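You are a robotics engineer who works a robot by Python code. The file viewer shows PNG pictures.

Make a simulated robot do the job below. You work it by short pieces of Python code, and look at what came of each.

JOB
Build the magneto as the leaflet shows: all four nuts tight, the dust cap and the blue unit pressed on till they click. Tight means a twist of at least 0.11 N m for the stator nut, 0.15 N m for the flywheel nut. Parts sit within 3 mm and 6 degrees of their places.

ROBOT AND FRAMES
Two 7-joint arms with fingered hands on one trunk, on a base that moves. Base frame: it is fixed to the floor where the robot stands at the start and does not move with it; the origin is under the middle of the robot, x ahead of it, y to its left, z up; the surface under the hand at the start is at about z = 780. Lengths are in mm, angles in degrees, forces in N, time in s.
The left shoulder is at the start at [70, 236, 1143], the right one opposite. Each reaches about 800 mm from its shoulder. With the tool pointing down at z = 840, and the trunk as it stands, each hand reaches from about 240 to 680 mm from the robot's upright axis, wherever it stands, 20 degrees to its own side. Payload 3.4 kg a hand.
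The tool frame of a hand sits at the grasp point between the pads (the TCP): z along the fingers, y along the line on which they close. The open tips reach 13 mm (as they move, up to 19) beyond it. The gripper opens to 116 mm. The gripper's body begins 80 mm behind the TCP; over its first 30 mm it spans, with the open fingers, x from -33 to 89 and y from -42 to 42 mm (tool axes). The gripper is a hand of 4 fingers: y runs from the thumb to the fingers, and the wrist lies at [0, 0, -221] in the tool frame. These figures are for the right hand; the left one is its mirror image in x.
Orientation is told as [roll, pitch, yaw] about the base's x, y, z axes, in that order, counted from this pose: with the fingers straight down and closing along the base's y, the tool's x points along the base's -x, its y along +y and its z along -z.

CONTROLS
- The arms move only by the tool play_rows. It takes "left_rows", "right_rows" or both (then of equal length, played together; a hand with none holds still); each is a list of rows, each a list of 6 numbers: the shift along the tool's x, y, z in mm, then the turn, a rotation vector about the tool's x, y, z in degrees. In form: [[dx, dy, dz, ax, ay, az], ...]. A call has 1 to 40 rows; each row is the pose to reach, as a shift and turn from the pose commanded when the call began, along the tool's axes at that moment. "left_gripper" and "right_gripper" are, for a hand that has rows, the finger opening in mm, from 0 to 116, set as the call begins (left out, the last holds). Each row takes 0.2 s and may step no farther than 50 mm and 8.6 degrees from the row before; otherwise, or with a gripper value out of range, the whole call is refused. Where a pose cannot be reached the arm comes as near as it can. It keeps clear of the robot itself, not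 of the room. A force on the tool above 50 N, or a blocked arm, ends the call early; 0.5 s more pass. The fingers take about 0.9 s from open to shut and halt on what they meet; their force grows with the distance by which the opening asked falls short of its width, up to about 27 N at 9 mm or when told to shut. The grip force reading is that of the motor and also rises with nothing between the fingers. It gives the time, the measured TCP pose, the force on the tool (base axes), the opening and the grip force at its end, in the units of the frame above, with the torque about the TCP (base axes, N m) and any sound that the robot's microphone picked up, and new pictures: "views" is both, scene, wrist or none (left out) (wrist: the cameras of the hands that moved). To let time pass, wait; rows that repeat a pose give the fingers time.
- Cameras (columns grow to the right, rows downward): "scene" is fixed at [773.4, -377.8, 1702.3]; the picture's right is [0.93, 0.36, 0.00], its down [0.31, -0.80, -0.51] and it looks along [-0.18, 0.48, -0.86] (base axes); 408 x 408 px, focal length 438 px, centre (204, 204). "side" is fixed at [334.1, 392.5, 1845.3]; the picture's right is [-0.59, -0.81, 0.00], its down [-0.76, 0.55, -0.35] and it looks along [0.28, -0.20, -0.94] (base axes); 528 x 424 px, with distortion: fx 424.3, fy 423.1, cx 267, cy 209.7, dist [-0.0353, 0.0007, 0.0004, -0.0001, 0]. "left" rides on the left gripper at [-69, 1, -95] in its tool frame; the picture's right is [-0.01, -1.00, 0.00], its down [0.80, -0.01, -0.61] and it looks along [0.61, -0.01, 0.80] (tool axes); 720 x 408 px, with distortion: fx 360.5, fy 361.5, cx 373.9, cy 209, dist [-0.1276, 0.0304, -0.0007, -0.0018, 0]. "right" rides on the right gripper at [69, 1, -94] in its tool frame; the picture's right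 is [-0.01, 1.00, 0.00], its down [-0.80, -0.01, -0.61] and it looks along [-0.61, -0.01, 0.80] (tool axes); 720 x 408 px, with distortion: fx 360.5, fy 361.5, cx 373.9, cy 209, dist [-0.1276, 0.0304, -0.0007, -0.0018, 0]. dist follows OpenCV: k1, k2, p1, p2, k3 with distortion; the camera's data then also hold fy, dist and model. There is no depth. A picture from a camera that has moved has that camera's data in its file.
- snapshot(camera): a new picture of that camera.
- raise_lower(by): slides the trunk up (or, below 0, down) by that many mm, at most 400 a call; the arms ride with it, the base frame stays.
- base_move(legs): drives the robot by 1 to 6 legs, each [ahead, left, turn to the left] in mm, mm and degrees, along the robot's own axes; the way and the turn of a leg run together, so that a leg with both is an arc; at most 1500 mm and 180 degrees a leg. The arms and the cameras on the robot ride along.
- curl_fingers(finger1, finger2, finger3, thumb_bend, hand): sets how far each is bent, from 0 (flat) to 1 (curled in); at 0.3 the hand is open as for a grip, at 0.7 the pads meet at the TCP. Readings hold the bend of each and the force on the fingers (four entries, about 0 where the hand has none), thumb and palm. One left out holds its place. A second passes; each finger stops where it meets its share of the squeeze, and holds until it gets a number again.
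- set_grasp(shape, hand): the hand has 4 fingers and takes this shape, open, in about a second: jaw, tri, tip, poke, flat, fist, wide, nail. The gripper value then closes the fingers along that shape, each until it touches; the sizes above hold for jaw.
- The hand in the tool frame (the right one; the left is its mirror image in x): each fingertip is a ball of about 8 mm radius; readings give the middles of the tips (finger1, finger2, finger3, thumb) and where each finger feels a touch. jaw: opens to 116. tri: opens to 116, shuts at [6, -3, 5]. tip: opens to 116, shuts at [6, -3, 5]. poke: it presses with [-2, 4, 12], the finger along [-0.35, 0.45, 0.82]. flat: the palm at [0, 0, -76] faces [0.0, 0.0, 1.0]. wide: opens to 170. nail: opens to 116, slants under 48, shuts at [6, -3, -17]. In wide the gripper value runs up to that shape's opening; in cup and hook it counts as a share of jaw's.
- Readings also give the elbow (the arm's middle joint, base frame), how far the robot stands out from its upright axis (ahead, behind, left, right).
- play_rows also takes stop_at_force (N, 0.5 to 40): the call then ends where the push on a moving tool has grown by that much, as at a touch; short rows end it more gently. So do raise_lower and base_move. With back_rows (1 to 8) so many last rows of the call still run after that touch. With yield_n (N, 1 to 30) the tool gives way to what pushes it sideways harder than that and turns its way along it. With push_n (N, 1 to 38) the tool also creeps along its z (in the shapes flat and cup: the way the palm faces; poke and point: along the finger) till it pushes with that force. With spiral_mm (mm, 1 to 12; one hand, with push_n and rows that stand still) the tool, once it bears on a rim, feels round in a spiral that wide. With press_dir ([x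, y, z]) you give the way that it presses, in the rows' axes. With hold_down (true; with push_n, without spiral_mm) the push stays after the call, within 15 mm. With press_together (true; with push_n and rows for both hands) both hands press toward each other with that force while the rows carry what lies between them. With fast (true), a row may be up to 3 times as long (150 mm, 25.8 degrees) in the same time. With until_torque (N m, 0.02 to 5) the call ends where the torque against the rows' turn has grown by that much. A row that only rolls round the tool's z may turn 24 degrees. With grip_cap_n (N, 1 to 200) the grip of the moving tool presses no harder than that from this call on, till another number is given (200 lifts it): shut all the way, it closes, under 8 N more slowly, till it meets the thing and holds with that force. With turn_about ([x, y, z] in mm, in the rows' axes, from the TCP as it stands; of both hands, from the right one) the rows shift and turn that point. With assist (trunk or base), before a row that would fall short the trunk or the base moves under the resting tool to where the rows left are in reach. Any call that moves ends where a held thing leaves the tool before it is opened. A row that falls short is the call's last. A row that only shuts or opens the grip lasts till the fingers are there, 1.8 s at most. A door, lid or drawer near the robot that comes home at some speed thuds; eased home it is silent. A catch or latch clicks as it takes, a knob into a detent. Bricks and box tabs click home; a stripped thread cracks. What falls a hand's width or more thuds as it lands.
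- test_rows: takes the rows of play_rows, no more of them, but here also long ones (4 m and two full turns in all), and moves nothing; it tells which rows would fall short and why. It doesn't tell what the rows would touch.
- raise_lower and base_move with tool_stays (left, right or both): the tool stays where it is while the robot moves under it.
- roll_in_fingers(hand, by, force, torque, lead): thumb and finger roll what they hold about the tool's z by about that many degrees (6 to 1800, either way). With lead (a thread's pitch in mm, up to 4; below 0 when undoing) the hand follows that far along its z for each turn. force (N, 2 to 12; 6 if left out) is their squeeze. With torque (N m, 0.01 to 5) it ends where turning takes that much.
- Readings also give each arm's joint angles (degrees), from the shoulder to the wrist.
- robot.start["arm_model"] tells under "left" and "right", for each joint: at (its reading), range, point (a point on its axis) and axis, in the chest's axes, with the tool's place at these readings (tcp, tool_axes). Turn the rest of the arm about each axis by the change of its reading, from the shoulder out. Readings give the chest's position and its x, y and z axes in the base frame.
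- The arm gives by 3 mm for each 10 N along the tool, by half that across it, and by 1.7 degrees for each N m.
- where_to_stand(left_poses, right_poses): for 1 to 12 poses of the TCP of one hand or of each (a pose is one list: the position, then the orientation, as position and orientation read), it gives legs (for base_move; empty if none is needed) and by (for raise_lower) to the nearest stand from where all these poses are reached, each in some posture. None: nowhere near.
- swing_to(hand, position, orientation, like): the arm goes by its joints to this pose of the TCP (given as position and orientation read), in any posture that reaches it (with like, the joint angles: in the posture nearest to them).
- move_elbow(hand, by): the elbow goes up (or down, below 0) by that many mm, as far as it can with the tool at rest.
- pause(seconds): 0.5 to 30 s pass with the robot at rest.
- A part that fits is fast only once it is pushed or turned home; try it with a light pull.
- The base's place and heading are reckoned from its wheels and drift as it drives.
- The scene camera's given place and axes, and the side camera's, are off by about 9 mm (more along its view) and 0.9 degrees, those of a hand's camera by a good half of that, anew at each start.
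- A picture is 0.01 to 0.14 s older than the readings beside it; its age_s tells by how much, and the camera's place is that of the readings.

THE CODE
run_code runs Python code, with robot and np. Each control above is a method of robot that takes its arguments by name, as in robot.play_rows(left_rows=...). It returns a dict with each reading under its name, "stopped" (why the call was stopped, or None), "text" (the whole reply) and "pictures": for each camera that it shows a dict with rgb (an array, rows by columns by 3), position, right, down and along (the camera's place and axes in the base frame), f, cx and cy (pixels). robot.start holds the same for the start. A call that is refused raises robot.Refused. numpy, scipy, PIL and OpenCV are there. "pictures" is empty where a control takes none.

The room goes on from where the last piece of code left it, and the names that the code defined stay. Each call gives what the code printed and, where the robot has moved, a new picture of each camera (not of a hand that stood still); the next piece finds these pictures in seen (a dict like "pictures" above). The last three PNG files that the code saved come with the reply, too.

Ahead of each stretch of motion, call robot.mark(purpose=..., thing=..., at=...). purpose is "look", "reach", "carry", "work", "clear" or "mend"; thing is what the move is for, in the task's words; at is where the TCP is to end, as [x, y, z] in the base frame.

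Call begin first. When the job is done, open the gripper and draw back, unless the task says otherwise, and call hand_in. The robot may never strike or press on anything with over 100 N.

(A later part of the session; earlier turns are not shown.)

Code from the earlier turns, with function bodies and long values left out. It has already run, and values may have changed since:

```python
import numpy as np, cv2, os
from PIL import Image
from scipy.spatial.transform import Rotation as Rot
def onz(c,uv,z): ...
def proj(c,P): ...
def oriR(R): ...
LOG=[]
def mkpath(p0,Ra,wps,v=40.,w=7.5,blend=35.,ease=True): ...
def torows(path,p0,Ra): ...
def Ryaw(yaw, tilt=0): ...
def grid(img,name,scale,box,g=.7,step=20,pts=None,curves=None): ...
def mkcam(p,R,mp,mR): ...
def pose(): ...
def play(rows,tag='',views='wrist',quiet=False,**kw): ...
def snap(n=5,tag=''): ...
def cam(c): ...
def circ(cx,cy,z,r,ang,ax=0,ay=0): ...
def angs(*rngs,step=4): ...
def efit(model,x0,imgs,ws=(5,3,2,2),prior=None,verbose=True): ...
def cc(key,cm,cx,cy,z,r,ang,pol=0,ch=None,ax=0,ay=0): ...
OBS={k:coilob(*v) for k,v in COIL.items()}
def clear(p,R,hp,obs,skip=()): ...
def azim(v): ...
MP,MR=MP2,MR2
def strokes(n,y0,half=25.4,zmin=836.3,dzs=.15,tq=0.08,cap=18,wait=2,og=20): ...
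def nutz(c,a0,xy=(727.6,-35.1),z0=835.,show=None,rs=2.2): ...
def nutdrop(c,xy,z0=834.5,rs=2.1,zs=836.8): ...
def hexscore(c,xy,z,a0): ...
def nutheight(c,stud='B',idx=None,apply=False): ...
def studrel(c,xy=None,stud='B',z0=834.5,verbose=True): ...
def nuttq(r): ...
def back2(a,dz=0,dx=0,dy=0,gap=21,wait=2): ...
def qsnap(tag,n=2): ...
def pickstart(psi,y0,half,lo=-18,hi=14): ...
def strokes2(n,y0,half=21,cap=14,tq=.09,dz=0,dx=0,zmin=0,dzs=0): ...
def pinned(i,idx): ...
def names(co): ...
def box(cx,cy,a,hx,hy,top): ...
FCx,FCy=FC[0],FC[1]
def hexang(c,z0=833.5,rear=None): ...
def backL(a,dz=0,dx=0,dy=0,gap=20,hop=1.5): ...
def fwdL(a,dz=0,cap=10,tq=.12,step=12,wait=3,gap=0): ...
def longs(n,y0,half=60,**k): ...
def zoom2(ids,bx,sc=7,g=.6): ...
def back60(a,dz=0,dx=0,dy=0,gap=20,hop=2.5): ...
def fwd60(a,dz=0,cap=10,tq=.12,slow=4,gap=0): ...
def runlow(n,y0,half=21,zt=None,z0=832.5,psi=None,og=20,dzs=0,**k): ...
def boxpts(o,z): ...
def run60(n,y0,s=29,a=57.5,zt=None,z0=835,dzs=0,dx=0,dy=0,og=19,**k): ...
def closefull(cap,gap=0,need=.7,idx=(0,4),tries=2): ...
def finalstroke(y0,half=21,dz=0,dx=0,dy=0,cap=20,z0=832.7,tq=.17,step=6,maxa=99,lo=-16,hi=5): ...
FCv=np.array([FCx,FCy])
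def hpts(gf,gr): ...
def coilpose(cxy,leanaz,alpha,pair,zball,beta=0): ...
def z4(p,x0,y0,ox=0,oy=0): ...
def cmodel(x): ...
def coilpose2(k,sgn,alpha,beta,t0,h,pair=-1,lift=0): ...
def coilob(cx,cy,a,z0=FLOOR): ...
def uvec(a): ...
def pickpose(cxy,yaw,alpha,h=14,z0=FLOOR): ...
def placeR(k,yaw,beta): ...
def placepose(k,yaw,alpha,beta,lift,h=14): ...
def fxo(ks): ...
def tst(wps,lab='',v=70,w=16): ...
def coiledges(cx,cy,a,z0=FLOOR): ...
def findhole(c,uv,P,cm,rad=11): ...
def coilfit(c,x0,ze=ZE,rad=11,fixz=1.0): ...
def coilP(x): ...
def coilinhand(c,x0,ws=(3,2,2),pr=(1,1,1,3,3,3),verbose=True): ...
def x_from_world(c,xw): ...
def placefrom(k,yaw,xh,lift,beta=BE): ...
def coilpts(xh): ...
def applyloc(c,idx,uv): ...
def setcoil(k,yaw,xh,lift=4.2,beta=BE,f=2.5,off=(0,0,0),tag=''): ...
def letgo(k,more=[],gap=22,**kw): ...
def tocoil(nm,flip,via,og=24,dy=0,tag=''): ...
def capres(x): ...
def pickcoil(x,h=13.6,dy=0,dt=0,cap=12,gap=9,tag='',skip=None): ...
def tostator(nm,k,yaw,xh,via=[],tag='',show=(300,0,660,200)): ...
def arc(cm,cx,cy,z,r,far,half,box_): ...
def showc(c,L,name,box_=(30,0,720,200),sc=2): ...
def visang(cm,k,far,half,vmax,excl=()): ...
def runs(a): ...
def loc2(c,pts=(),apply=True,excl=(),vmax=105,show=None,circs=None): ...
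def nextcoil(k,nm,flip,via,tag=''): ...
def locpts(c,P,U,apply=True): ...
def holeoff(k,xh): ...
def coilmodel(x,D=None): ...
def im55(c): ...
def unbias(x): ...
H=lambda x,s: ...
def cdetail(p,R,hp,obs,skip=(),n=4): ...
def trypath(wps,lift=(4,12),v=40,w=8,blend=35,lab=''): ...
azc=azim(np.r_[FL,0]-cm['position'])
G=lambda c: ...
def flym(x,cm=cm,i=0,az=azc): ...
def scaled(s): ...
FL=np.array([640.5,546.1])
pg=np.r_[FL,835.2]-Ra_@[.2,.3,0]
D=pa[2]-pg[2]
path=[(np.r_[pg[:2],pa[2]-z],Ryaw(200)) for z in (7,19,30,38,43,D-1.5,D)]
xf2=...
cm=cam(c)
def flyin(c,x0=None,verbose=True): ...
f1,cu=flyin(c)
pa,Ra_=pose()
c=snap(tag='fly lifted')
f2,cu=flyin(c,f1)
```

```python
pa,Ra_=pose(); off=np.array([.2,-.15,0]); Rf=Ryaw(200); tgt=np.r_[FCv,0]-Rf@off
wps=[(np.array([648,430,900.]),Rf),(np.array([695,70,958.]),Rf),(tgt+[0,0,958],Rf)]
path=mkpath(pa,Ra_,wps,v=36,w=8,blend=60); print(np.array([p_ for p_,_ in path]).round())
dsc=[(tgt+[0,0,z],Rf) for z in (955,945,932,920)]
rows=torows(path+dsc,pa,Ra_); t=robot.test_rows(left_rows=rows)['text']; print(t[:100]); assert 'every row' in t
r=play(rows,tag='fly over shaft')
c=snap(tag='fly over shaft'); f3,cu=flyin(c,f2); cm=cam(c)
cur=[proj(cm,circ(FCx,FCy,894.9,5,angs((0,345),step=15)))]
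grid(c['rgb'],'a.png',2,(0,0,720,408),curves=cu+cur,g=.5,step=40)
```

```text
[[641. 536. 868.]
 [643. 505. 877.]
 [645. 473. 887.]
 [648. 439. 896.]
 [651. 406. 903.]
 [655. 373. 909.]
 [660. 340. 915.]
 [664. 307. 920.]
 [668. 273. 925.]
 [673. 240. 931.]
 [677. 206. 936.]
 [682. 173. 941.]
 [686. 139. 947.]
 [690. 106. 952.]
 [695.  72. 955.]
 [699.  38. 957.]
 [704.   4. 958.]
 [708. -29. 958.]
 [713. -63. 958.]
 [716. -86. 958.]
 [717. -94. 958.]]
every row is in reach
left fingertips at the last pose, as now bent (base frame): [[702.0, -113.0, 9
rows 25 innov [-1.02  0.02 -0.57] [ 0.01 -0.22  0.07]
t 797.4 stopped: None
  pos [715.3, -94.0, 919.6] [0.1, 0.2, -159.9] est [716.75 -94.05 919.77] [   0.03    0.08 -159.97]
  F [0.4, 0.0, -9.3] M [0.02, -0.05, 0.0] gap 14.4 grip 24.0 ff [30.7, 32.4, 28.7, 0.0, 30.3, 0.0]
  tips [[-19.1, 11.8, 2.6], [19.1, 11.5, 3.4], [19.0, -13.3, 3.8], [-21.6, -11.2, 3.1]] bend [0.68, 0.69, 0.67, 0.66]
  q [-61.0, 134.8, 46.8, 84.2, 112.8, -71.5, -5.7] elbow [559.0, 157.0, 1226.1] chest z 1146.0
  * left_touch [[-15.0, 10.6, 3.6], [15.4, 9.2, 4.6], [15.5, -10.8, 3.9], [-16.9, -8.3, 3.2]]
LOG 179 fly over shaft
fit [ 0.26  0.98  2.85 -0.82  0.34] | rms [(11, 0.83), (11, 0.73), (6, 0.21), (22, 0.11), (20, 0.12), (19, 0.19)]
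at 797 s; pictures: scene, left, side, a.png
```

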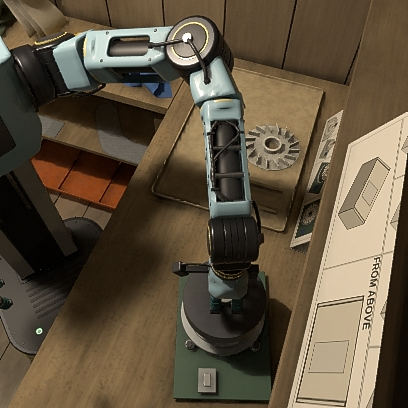

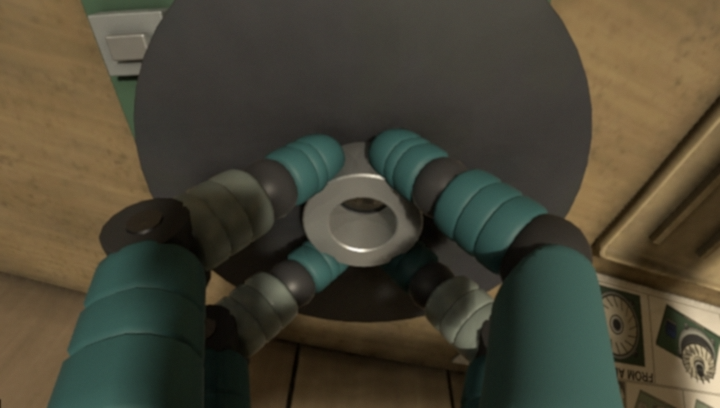

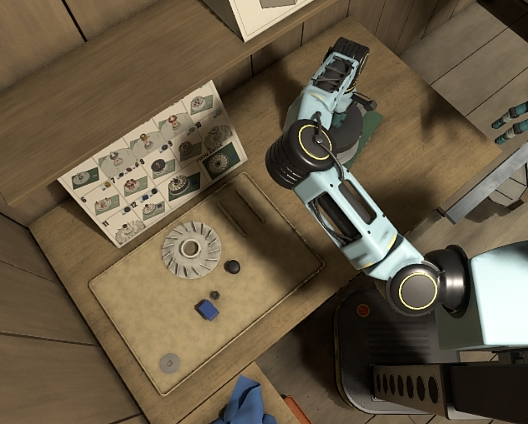

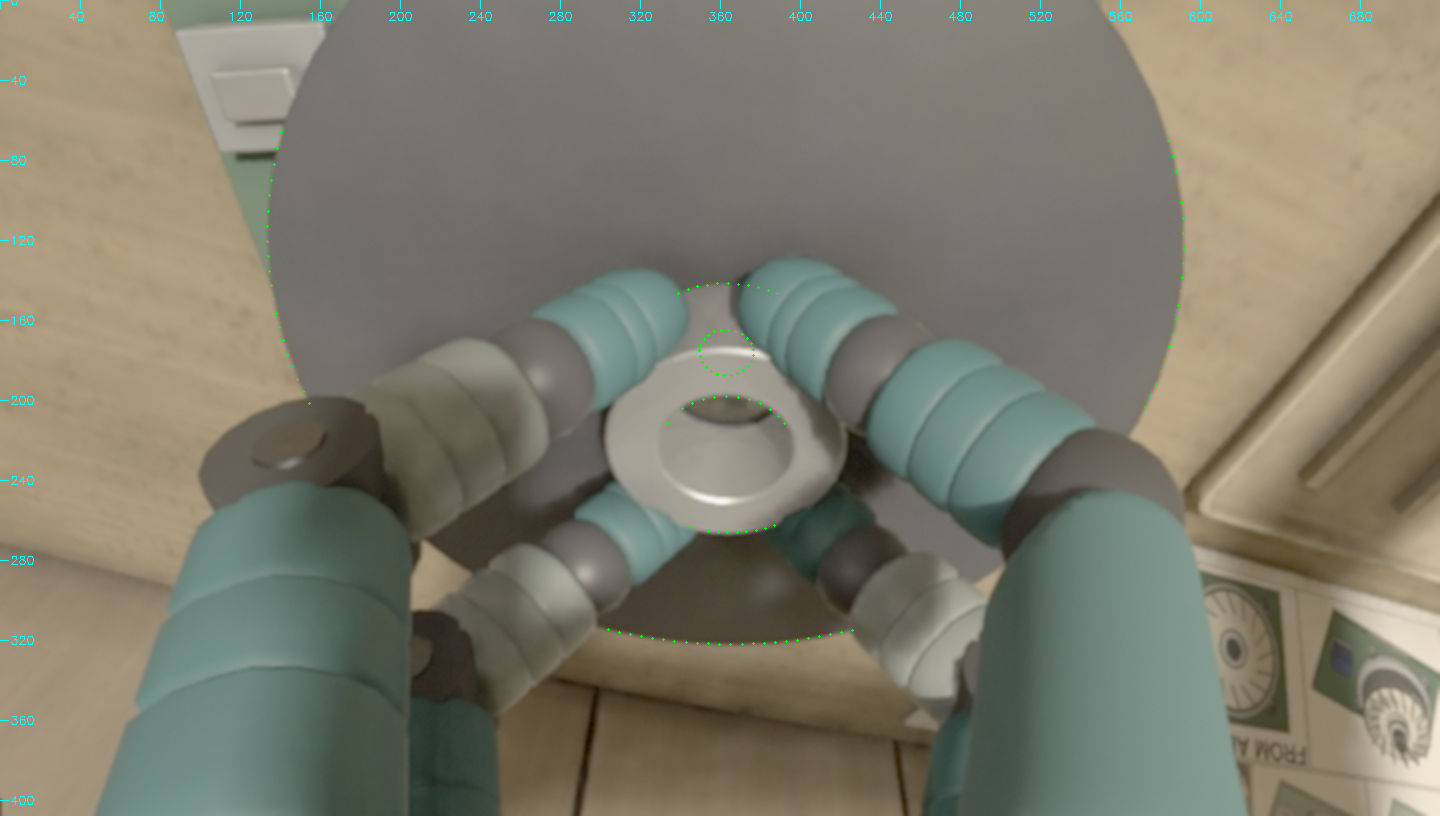

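```python
def flypose(f,ztop,xy=FCv,yaw=200):
    T=Ryaw(180); h=T.T@f[:3]; Rk=Rot.from_rotvec(T.T@np.radians([f[3],f[4],0])).as_matrix(); R=Ryaw(yaw)@Rk.T
    return np.r_[xy,ztop]-R@h,R
pa,Ra_=pose(); pg,Rg=flypose(f3,891.5); print(pg-pa,oriR(Rg)); D=pa[2]-pg[2]
path=[(np.r_[pg[:2],pa[2]-z],Rg) for z in (4,9,14,19,24,28,D)]
r=play(torows(path,pa,Ra_),stop_at_force=4,tag='fly tip in bore')
c=snap(tag='tip in bore'); f4,cu=flyin(c,f3); cm=cam(c)
cur=[proj(cm,circ(FCx,FCy,894.9,5,angs((0,345),step=15)))]
grid(c['rgb'],'a.png',7,(270,150,460,280),curves=cu+cur,g=.6,step=10)
```

```text
[  0.64  -0.76 -31.13] [  -0.82    0.34 -160.  ]
rows 7 innov [-0.44 -0.35  1.61] [-0.03 -0.32  0.11]
t 799.2 stopped: None
  pos [716.1, -95.4, 889.5] [-0.7, 0.7, -159.9] est [717.27 -94.92 889.1 ] [  -0.78    0.43 -159.97]
  F [0.9, -0.5, -10.3] M [-0.04, 0.01, 0.0] gap 14.4 grip 24.4 ff [31.1, 32.7, 28.7, 0.1, 30.4, 0.0]
  tips [[-19.1, 11.8, 2.6], [19.1, 11.5, 3.4], [19.0, -13.3, 3.8], [-21.6, -11.2, 3.1]] bend [0.68, 0.69, 0.67, 0.66]
  q [-64.7, 136.2, 45.8, 82.9, 111.9, -68.3, -5.5] elbow [562.7, 147.0, 1218.5] chest z 1146.0
  * left_touch [[-15.1, 9.5, 2.5], [15.1, 8.4, 4.3], [15.1, -11.1, 3.6], [-17.0, -7.8, 3.3]]
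LOG 180 tip in bore
fit [ 0.43  0.97  2.85 -0.82  0.48] | rms [(11, 0.42), (8, 1.2), (6, 0.28), (22, 0.07), (20, 0.13), (19, 0.19)]
at 799 s; pictures: scene, left, side, a.png
```

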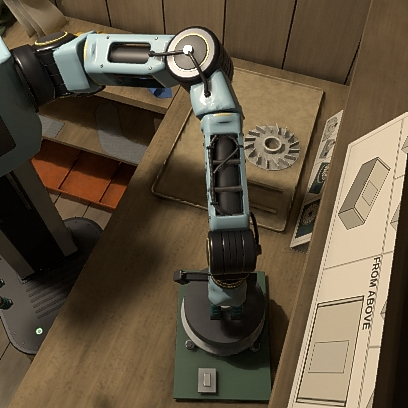

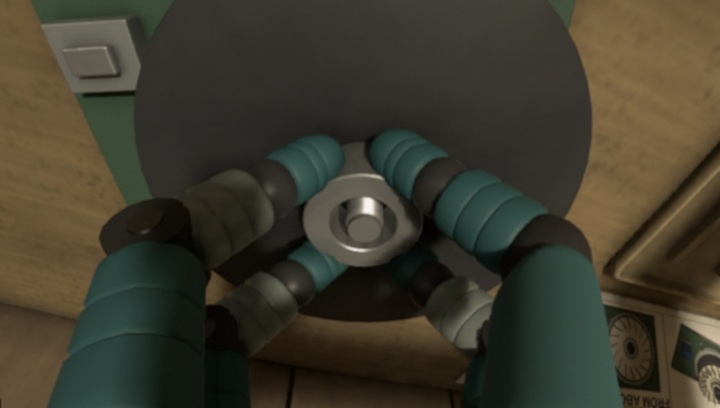

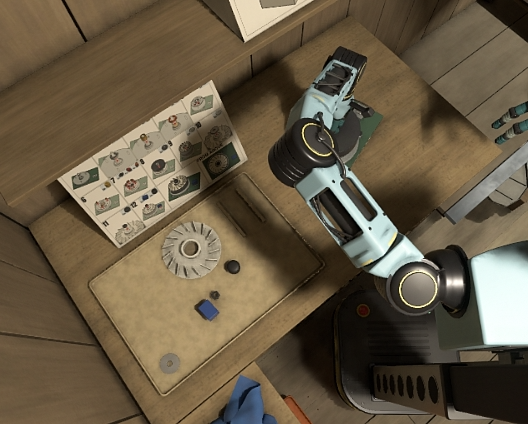

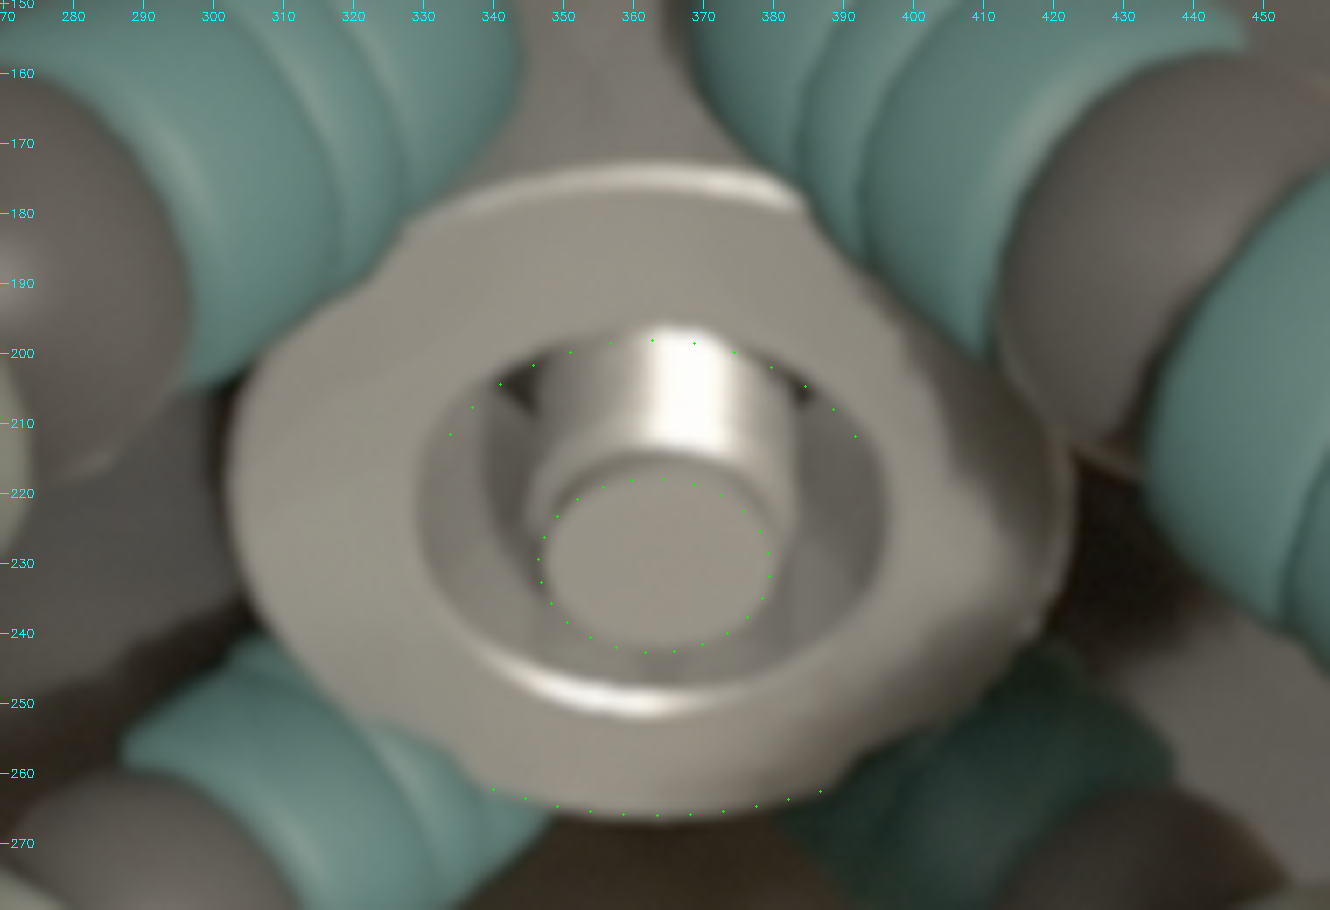

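```python
tip=onz(cm,(364,229.3),894.9); print(tip)
pa,Ra_=pose(); pg,Rg=flypose(np.array([.3,.97,2.85,-.82,.4]),866,xy=tip[:2]); print(pg-pa,oriR(Rg)); D=pa[2]-pg[2]
path=[(np.r_[pg[:2],pa[2]-z],Rg) for z in (2,4,6,8,11,14.5,18,20,21.5,23,24.3,D)]
r=play(torows(path,pa,Ra_),stop_at_force=8,tag='fly down')
c=snap(tag='fly down'); f5,cu=flyin(c,f4); cm=cam(c); print('hub top z',c['pe'][2]+f5[2])
cur=[proj(cm,circ(FCx,FCy,894.9,5,angs((0,345),step=15)))]
grid(c['rgb'],'a.png',5,(250,130,480,320),curves=cu+cur,g=.6,step=10)
```

```text
[716.68 -93.74 894.9 ]
[ -0.53   0.21 -25.96] [  -0.82    0.4  -160.  ]
rows 12 innov [0.52 0.71 5.46] [-0.09 -0.27  0.11]
t 802.3 stopped: stopped in row 12 (left hand): the force on the tool changed by as much as was asked; the commanded pose now lies on the row's line, as far along as the tool got
  pos [717.1, -94.3, 868.7] [-0.6, 0.7, -159.9] est [717.26 -94.   868.59] [  -0.64    0.63 -159.89]
  F [1.4, 0.2, -6.6] M [0.0, 0.02, 0.02] gap 14.5 grip 23.9 ff [32.3, 34.5, 29.5, 0.0, 31.0, 0.1]
  tips [[-19.1, 11.8, 2.6], [19.1, 9.6, 3.0], [19.0, -13.3, 3.8], [-20.5, -9.1, 2.0]] bend [0.68, 0.69, 0.67, 0.66]
  q [-65.5, 137.9, 42.5, 82.5, 113.3, -64.3, -5.9] elbow [565.0, 138.6, 1212.7] chest z 1145.7
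  * left_touch [[-14.7, 10.1, 3.2], [15.2, 9.0, 3.2], [14.8, -11.1, 3.1], [-16.5, -8.5, 3.1]]
  * stopped in row 12 (left hand) the force on the tool changed by as much as was asked; the commanded pose now lies on the row's line, as far along as the tool got
LOG 181 fly down
fit [ 0.12  0.95  2.82 -0.74  0.45] | rms [(5, 0.21), (10, 0.98), (6, 0.72), (22, 0.09), (20, 0.12), (19, 0.19)]
hub top z 871.4051186911078
at 802 s; pictures: scene, left, side, a.png
```

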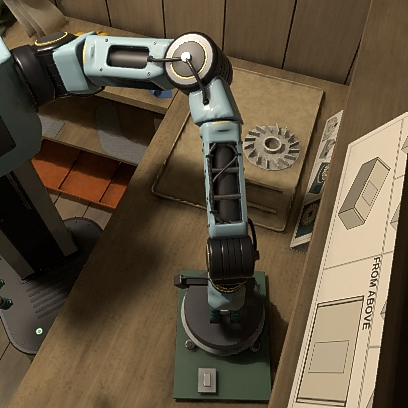

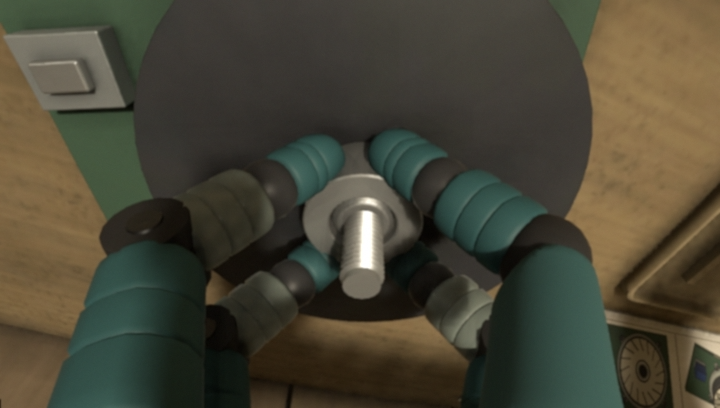

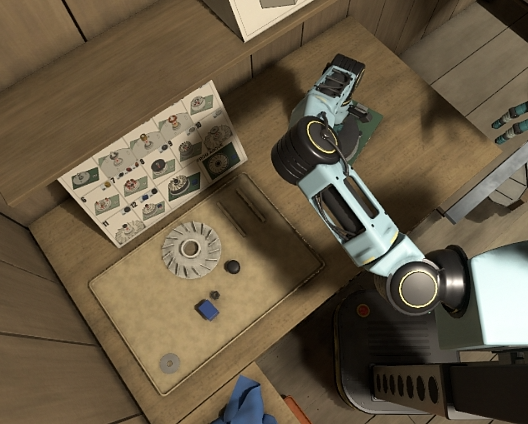

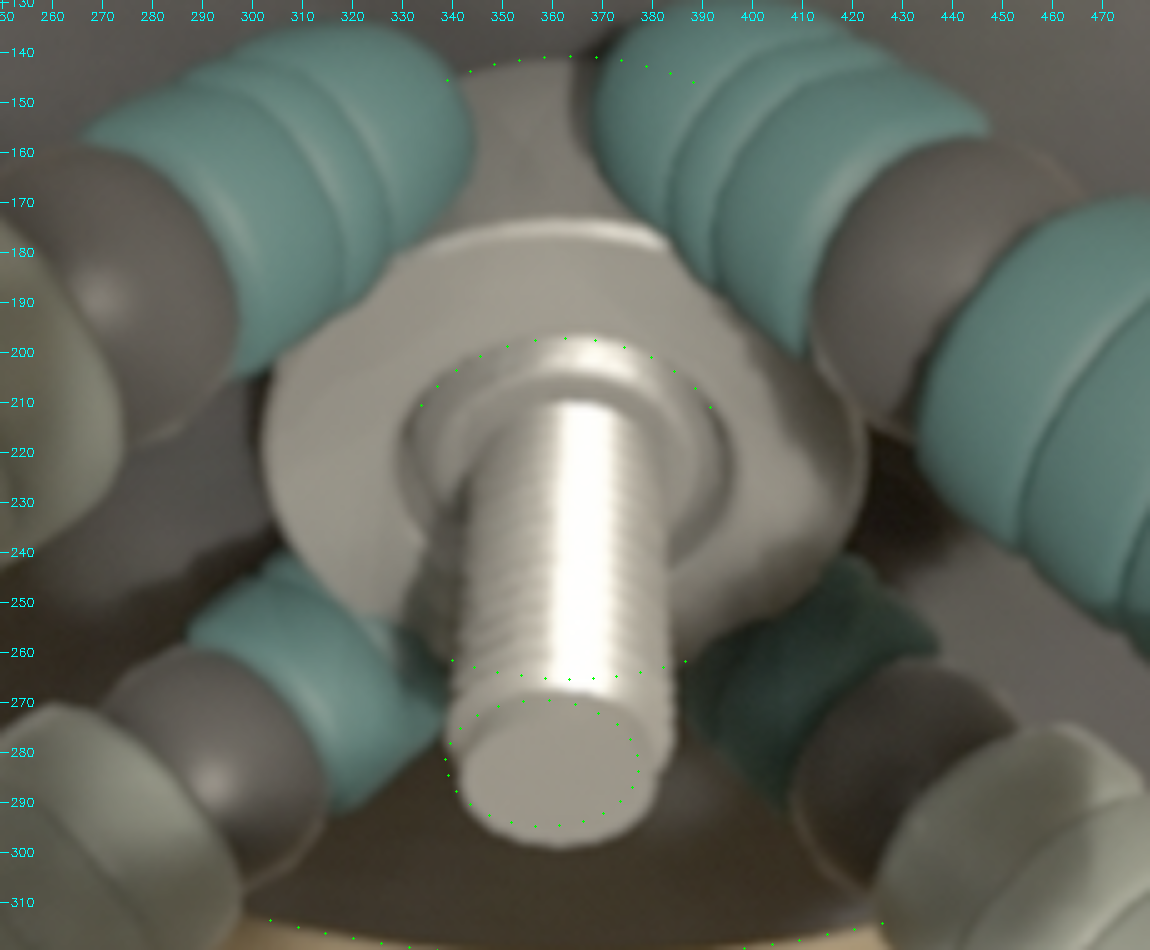

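```python
OBS.pop('fly',None); HT=871.0
OBS['fly']=[('c',FCx,FCy,78.6,HT-18.4),('c',FCx,FCy,18.8,HT)]
FN=np.array([681,382.2]); ims=[]
for i,bx in ((175,(0,0,220,220)),(178,(0,0,220,240)),(166,(250,330,480,408)),(170,(560,80,720,300))):
    cm_=cam(LOG[i]); cur=[proj(cm_,circ(*FN,801.5,25,angs((0,350),step=10))),proj(cm_,circ(*FN,787,75,angs((0,357),step=3)))]
    grid(LOG[i]['rgb'],'t.png',3,bx,curves=cur,g=.6,step=20); ims.append(Image.open('t.png').copy())
W=Image.new('RGB',(1400,1400)); 
for im,xy in zip(ims,[(0,0),(680,0),(0,740),(720,740)]): W.paste(im,xy)
W.save('a.png')
```

```text
at 802 s; pictures: t.png, a.png
```

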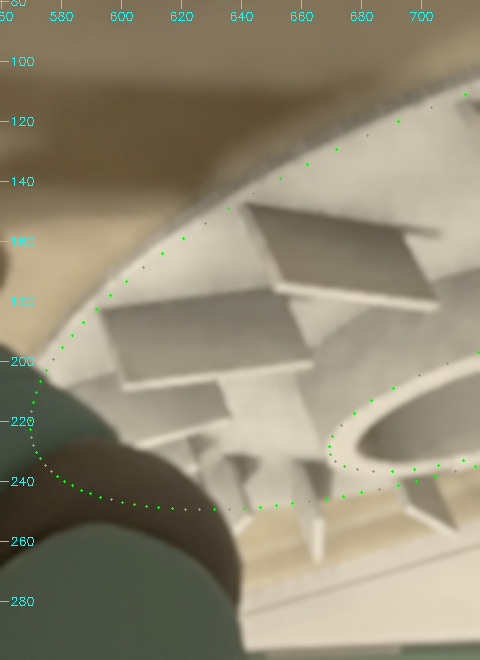

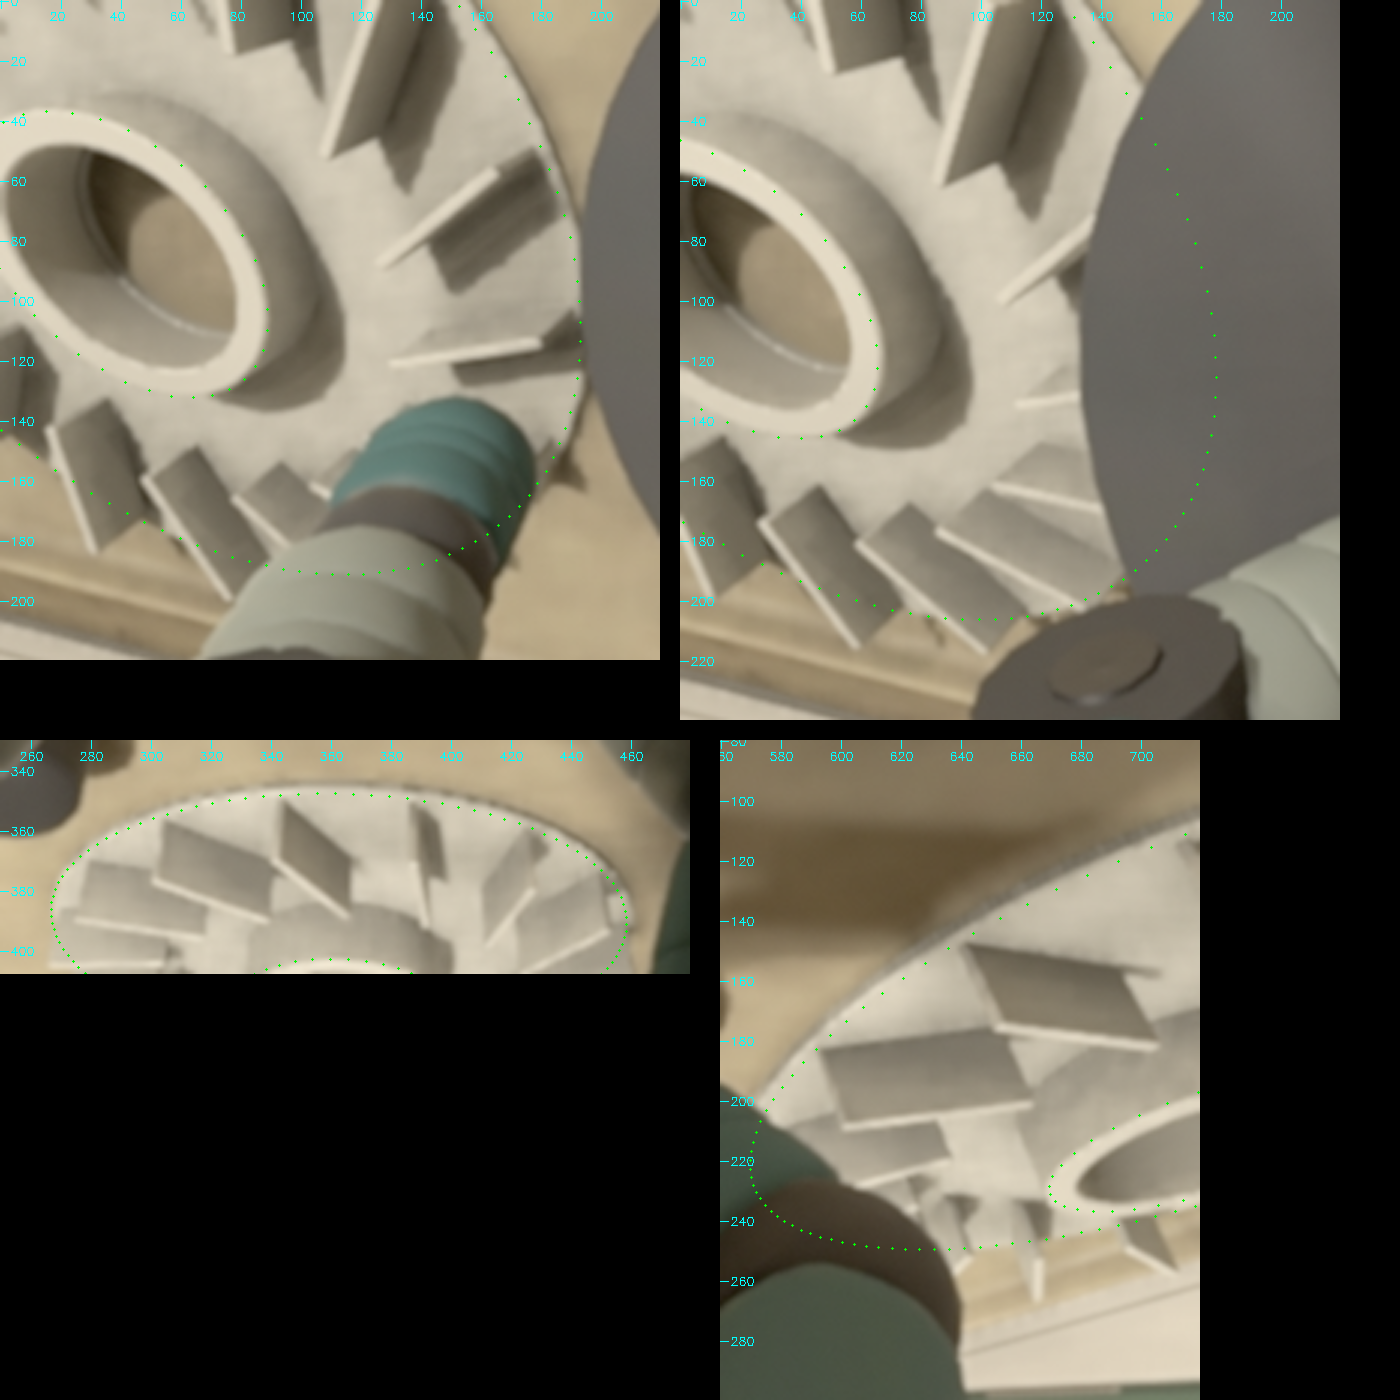

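```python
c175=cam(LOG[175]); c178=cam(LOG[178])
for b,t in [((126,46),(109,52)),((35,132),(17,142)),((65,149),(48,160)),((93,154),(78,165))]:
    P=onz(c175,b,786); zs=np.linspace(790,810,81); e=[np.linalg.norm(proj(c175,[P[0],P[1],z])[0]-t) for z in zs]
    print('inner end r',round(np.linalg.norm(P[:2]-FN),1),'az',round(azim(P-np.r_[FN,0])),'top',zs[np.argmin(e)],round(min(e),1))
def fanm(x):
    o=[]
    for k,(cm_,a) in enumerate([(c175,(-30,170)),(c178,(20,150))]):
        o+=[cc(k,cm_,x[0],x[1],x[2],x[3],angs((-60,50),step=8),-1),cc(k,cm_,x[0],x[1],x[2],x[4],angs(a,step=8),1)]
    o+=[cc(0,c175,x[0],x[1],x[5],x[3],angs((90,170),step=8),1)]
    return o
xn,cu=efit(fanm,[*FN,801.5,25,19.5,786],{0:LOG[175]['rgb'],1:LOG[178]['rgb']},ws=(3,2,2),prior=lambda x:[(x[2]-801.5)*2])
grid(LOG[175]['rgb'],'a.png',6,(0,0,200,200),curves=[cu[0],cu[1],cu[4]],g=.7)
```

```text
inner end r 47.1 az 129 top 800.0 1.6
inner end r 48.1 az 332 top 800.0 0.7
inner end r 48.7 az 354 top 800.75 1.2
inner end r 47.7 az 16 top 800.25 1.1
fit [680.72 381.92 801.45  24.85  19.72 786.51] | rms [(14, 0.33), (26, 0.16), (9, 0.63), (6, 1.02), (9, 0.08)]
at 802 s; pictures: a.png
```

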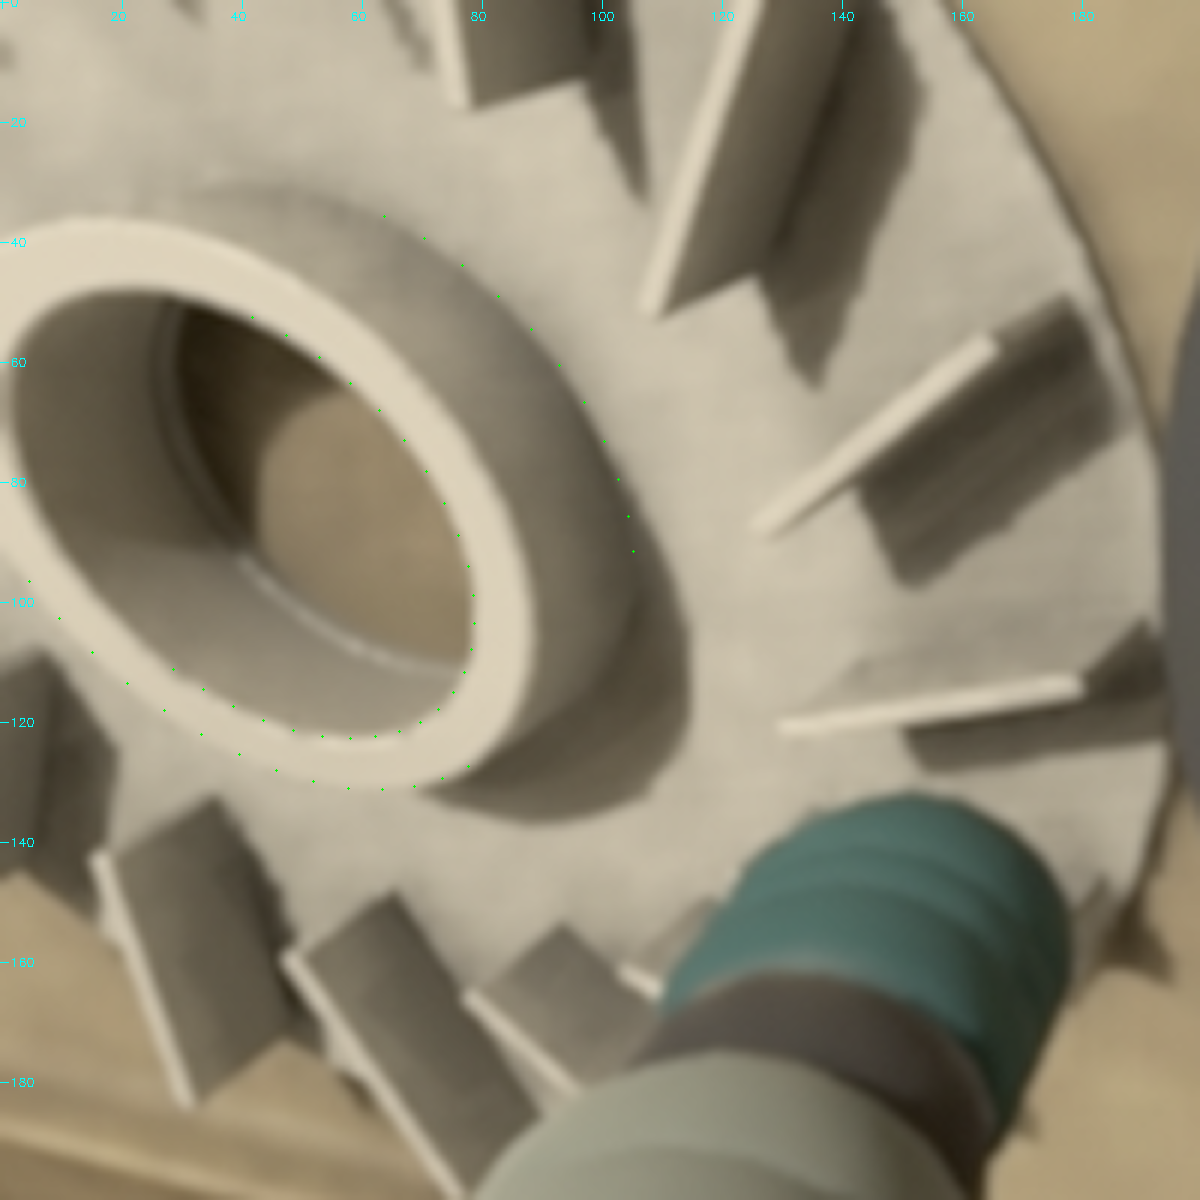

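```python
FN=np.array([680.8,382.0]); OBS['fan']=[('c',*FN,76,786.5),('c',*FN,24.9,801.5)]
pa,Ra_=pose(); Rf=Ryaw(200)
pre=[(pa,Ra_),(pa+[0,0,1],Ra_),(pa+[0,0,7],Ra_),(pa+[0,0,20],Ra_)]
wps=[(pa+[0,0,55],Rf),(np.array([695,150,905.]),Rf),(np.r_[FN+[2,-35],850],Rf),(np.r_[FN,832],Rf)]
path=pre+mkpath(pre[-1][0],Ra_,wps,v=42,w=8,blend=25)
print([clear(p_,R_,hpts([45],[45]),OBS)[0] for p_,R_ in path]); rows=torows(path,pa,Ra_)
t=robot.test_rows(left_rows=rows)['text']; print(t[:200]); assert 'every row' in t
robot.mark(purpose='reach',thing='fan',at=[681,382,802])
r=play(rows,left_gripper=45,tag='to fan')
c=snap(tag='over fan'); cm=cam(c)
def fanm(x,cm=cm,az=20):
    return [cc(0,cm,x[0],x[1],x[2],24.85,angs((az-30,az+30),step=6),-1),cc(0,cm,x[0],x[1],x[2],24.85,angs((az+110,az+250),step=7),-1),cc(0,cm,x[0],x[1],x[2],19.72,angs((az-40,az+40),step=8),1),cc(0,cm,x[0],x[1],x[2],19.72,angs((az+100,az+260),step=8),1)]
xn,cu=efit(fanm,[*FN,801.5],{0:c['rgb']},ws=(5,3,2))
grid(c['rgb'],'a.png',3,(150,20,590,300),curves=cu,g=.7,step=40)
```

```text
[1.1, 2.1, 8.1, 13.3, 22.3, 19.0, 17.5, 49.3, 50.5, 73.1, 99.1, 94.4, 84.4, 77.2, 66.5, 45.3, 32.5, 20.6, 19.4]
every row is in reach
left fingertips at the last pose, as now bent (base frame): [[668.0, 363.0, 829.0], [703.0, 378.0, 828.0], [695.0, 400.0, 828.0], [658.0, 383.0, 830.0]]
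rows 19 innov [ 0.1  -0.93 -0.15] [0.24 0.27 0.02]
t 807.9 stopped: None
  pos [681.0, 380.3, 832.4] [-0.3, -0.2, -160.0] est [680.85 381.54 831.92] [  -0.16   -0.09 -159.99]
  F [-0.1, -0.6, 0.6] M [0.01, 0.01, 0.0] gap 45.2 grip 0.0 ff [0.1, 0.0, 0.1, 0.0, 0.0, 0.0]
  tips [[-19.7, 31.3, 5.3], [19.2, 31.2, 4.4], [19.1, -31.3, 4.5], [-19.2, -30.6, 4.5]] bend [0.54, 0.54, 0.54, 0.55]
  q [-43.9, 55.6, 58.0, 84.7, 64.9, -95.9, -67.3] elbow [374.8, 369.4, 1036.3] chest z 1143.3
LOG 182 over fan
fit [681.57 382.31 800.9 ] | rms [(9, 0.29), (21, 0.39), (10, 0.23), (21, 0.29)]
at 808 s; pictures: scene, left, side, a.png
```

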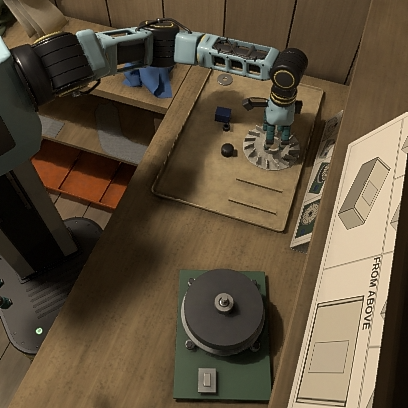

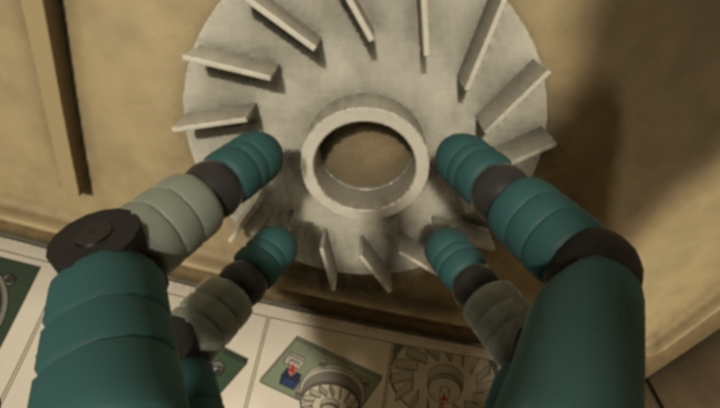

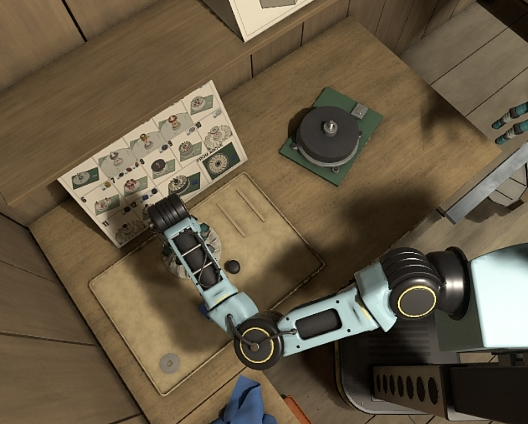

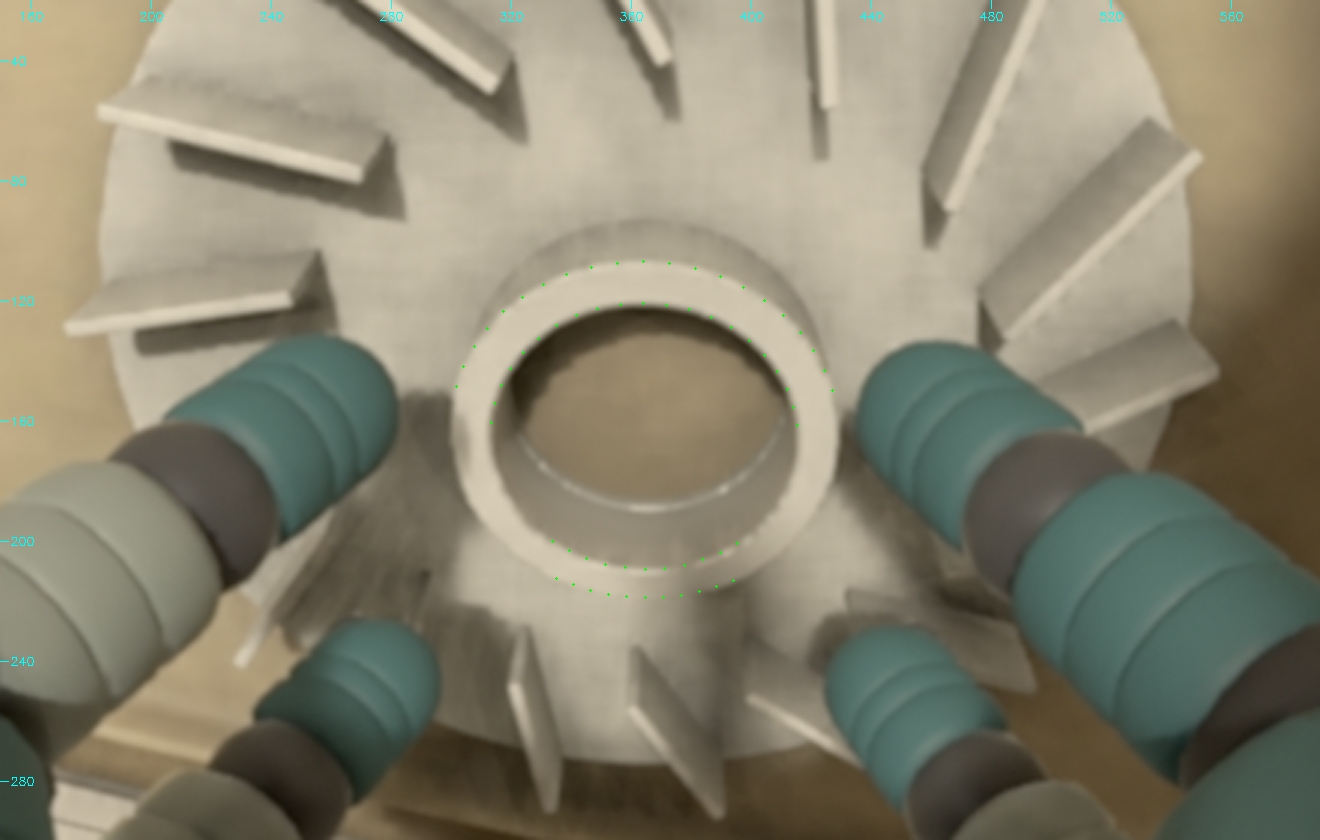

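```python
FN=np.array([681.35,382.25]); pa,Ra_=pose(); pg=np.r_[FN,801.6]-Rf@[.2,0,0]; D=pa[2]-pg[2]; print(pg-pa)
path=[(np.r_[pg[:2],pa[2]-z],Rf) for z in (5,12,18,23,26.5,D-1.5,D)]
r=play(torows(path,pa,Ra_),stop_at_force=2.5,tag='round fan hub')
c=snap(tag='round fan hub')
def faninhand(c,x0=(0,0,0,0,0),verbose=True):
    cm=mkcam(np.zeros(3),Ryaw(180),MP,MR)
    def m(x):
        Rt=Rot.from_rotvec(np.radians([x[3],x[4],0])).as_matrix(); b=x[:3]+Rt@[0,0,-15]
        def cz(c0,r_,a,pol): 
            a=np.radians(a); P=lambda r2:c0+np.c_[r2*np.cos(a),r2*np.sin(a),0*a]@Rt.T; return (0,proj(cm,P(r_)),proj(cm,P(r_+.3)),pol,None)
        return [cz(x[:3],24.85,angs((-25,25),step=5),0),cz(x[:3],19.72,angs((120,240),step=8),0),cz(x[:3],24.85,angs((155,205),step=5),-1),cz(x[:3],19.72,angs((-50,50),step=8),0),cz(b,RFAN,angs((100,126),step=2),0),cz(b,RFAN,angs((-126,-100),step=2),0)]
    return efit(m,np.array(x0,float),{0:c['rgb']},ws=(4,3,2,2),verbose=verbose,prior=lambda x:x[3:5]*.1)
print(np.linalg.norm(onz(cam(LOG[182]),(183,100),786.5)[:2]-FN),np.linalg.norm(onz(cam(LOG[182]),(547,110),786.5)[:2]-FN),np.linalg.norm(onz(cam(LOG[182]),(365,274.5),786.5)[:2]-FN))
RFAN=76.3
g0,cu=faninhand(c); grid(c['rgb'],'a.png',2,(0,0,720,408),curves=cu,g=.7,step=40)
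```

```text
[  0.31   0.64 -30.32]
rows 7 innov [ 1.24 -0.56 -1.26] [ 0.21  0.28 -0.02]
t 809.7 stopped: None
  pos [682.4, 381.5, 799.6] [-0.3, -0.2, -160.0] est [681.57 382.   801.18] [  -0.1    -0.06 -160.01]
  F [0.5, 0.3, 0.0] M [0.02, 0.01, -0.03] gap 45.2 grip 0.0 ff [0.1, 0.0, 0.1, 0.1, 0.0, 0.0]
  tips [[-19.7, 31.3, 5.3], [19.2, 31.2, 4.4], [19.1, -31.3, 4.5], [-19.2, -30.6, 4.5]] bend [0.54, 0.54, 0.54, 0.55]
  q [-42.1, 55.3, 52.7, 81.8, 64.3, -91.3, -67.9] elbow [376.6, 367.8, 1033.3] chest z 1143.3
LOG 183 round fan hub
75.3079767117614 75.14189420283068 76.03455724029224
fit [-0.77  1.34 -1.08 -0.37 -1.21] | rms [(10, 0.49), (16, 0.37), (11, 0.27), (11, 0.43), (10, 0.29), (9, 0.29)]
at 810 s; pictures: scene, left, side, a.png
```

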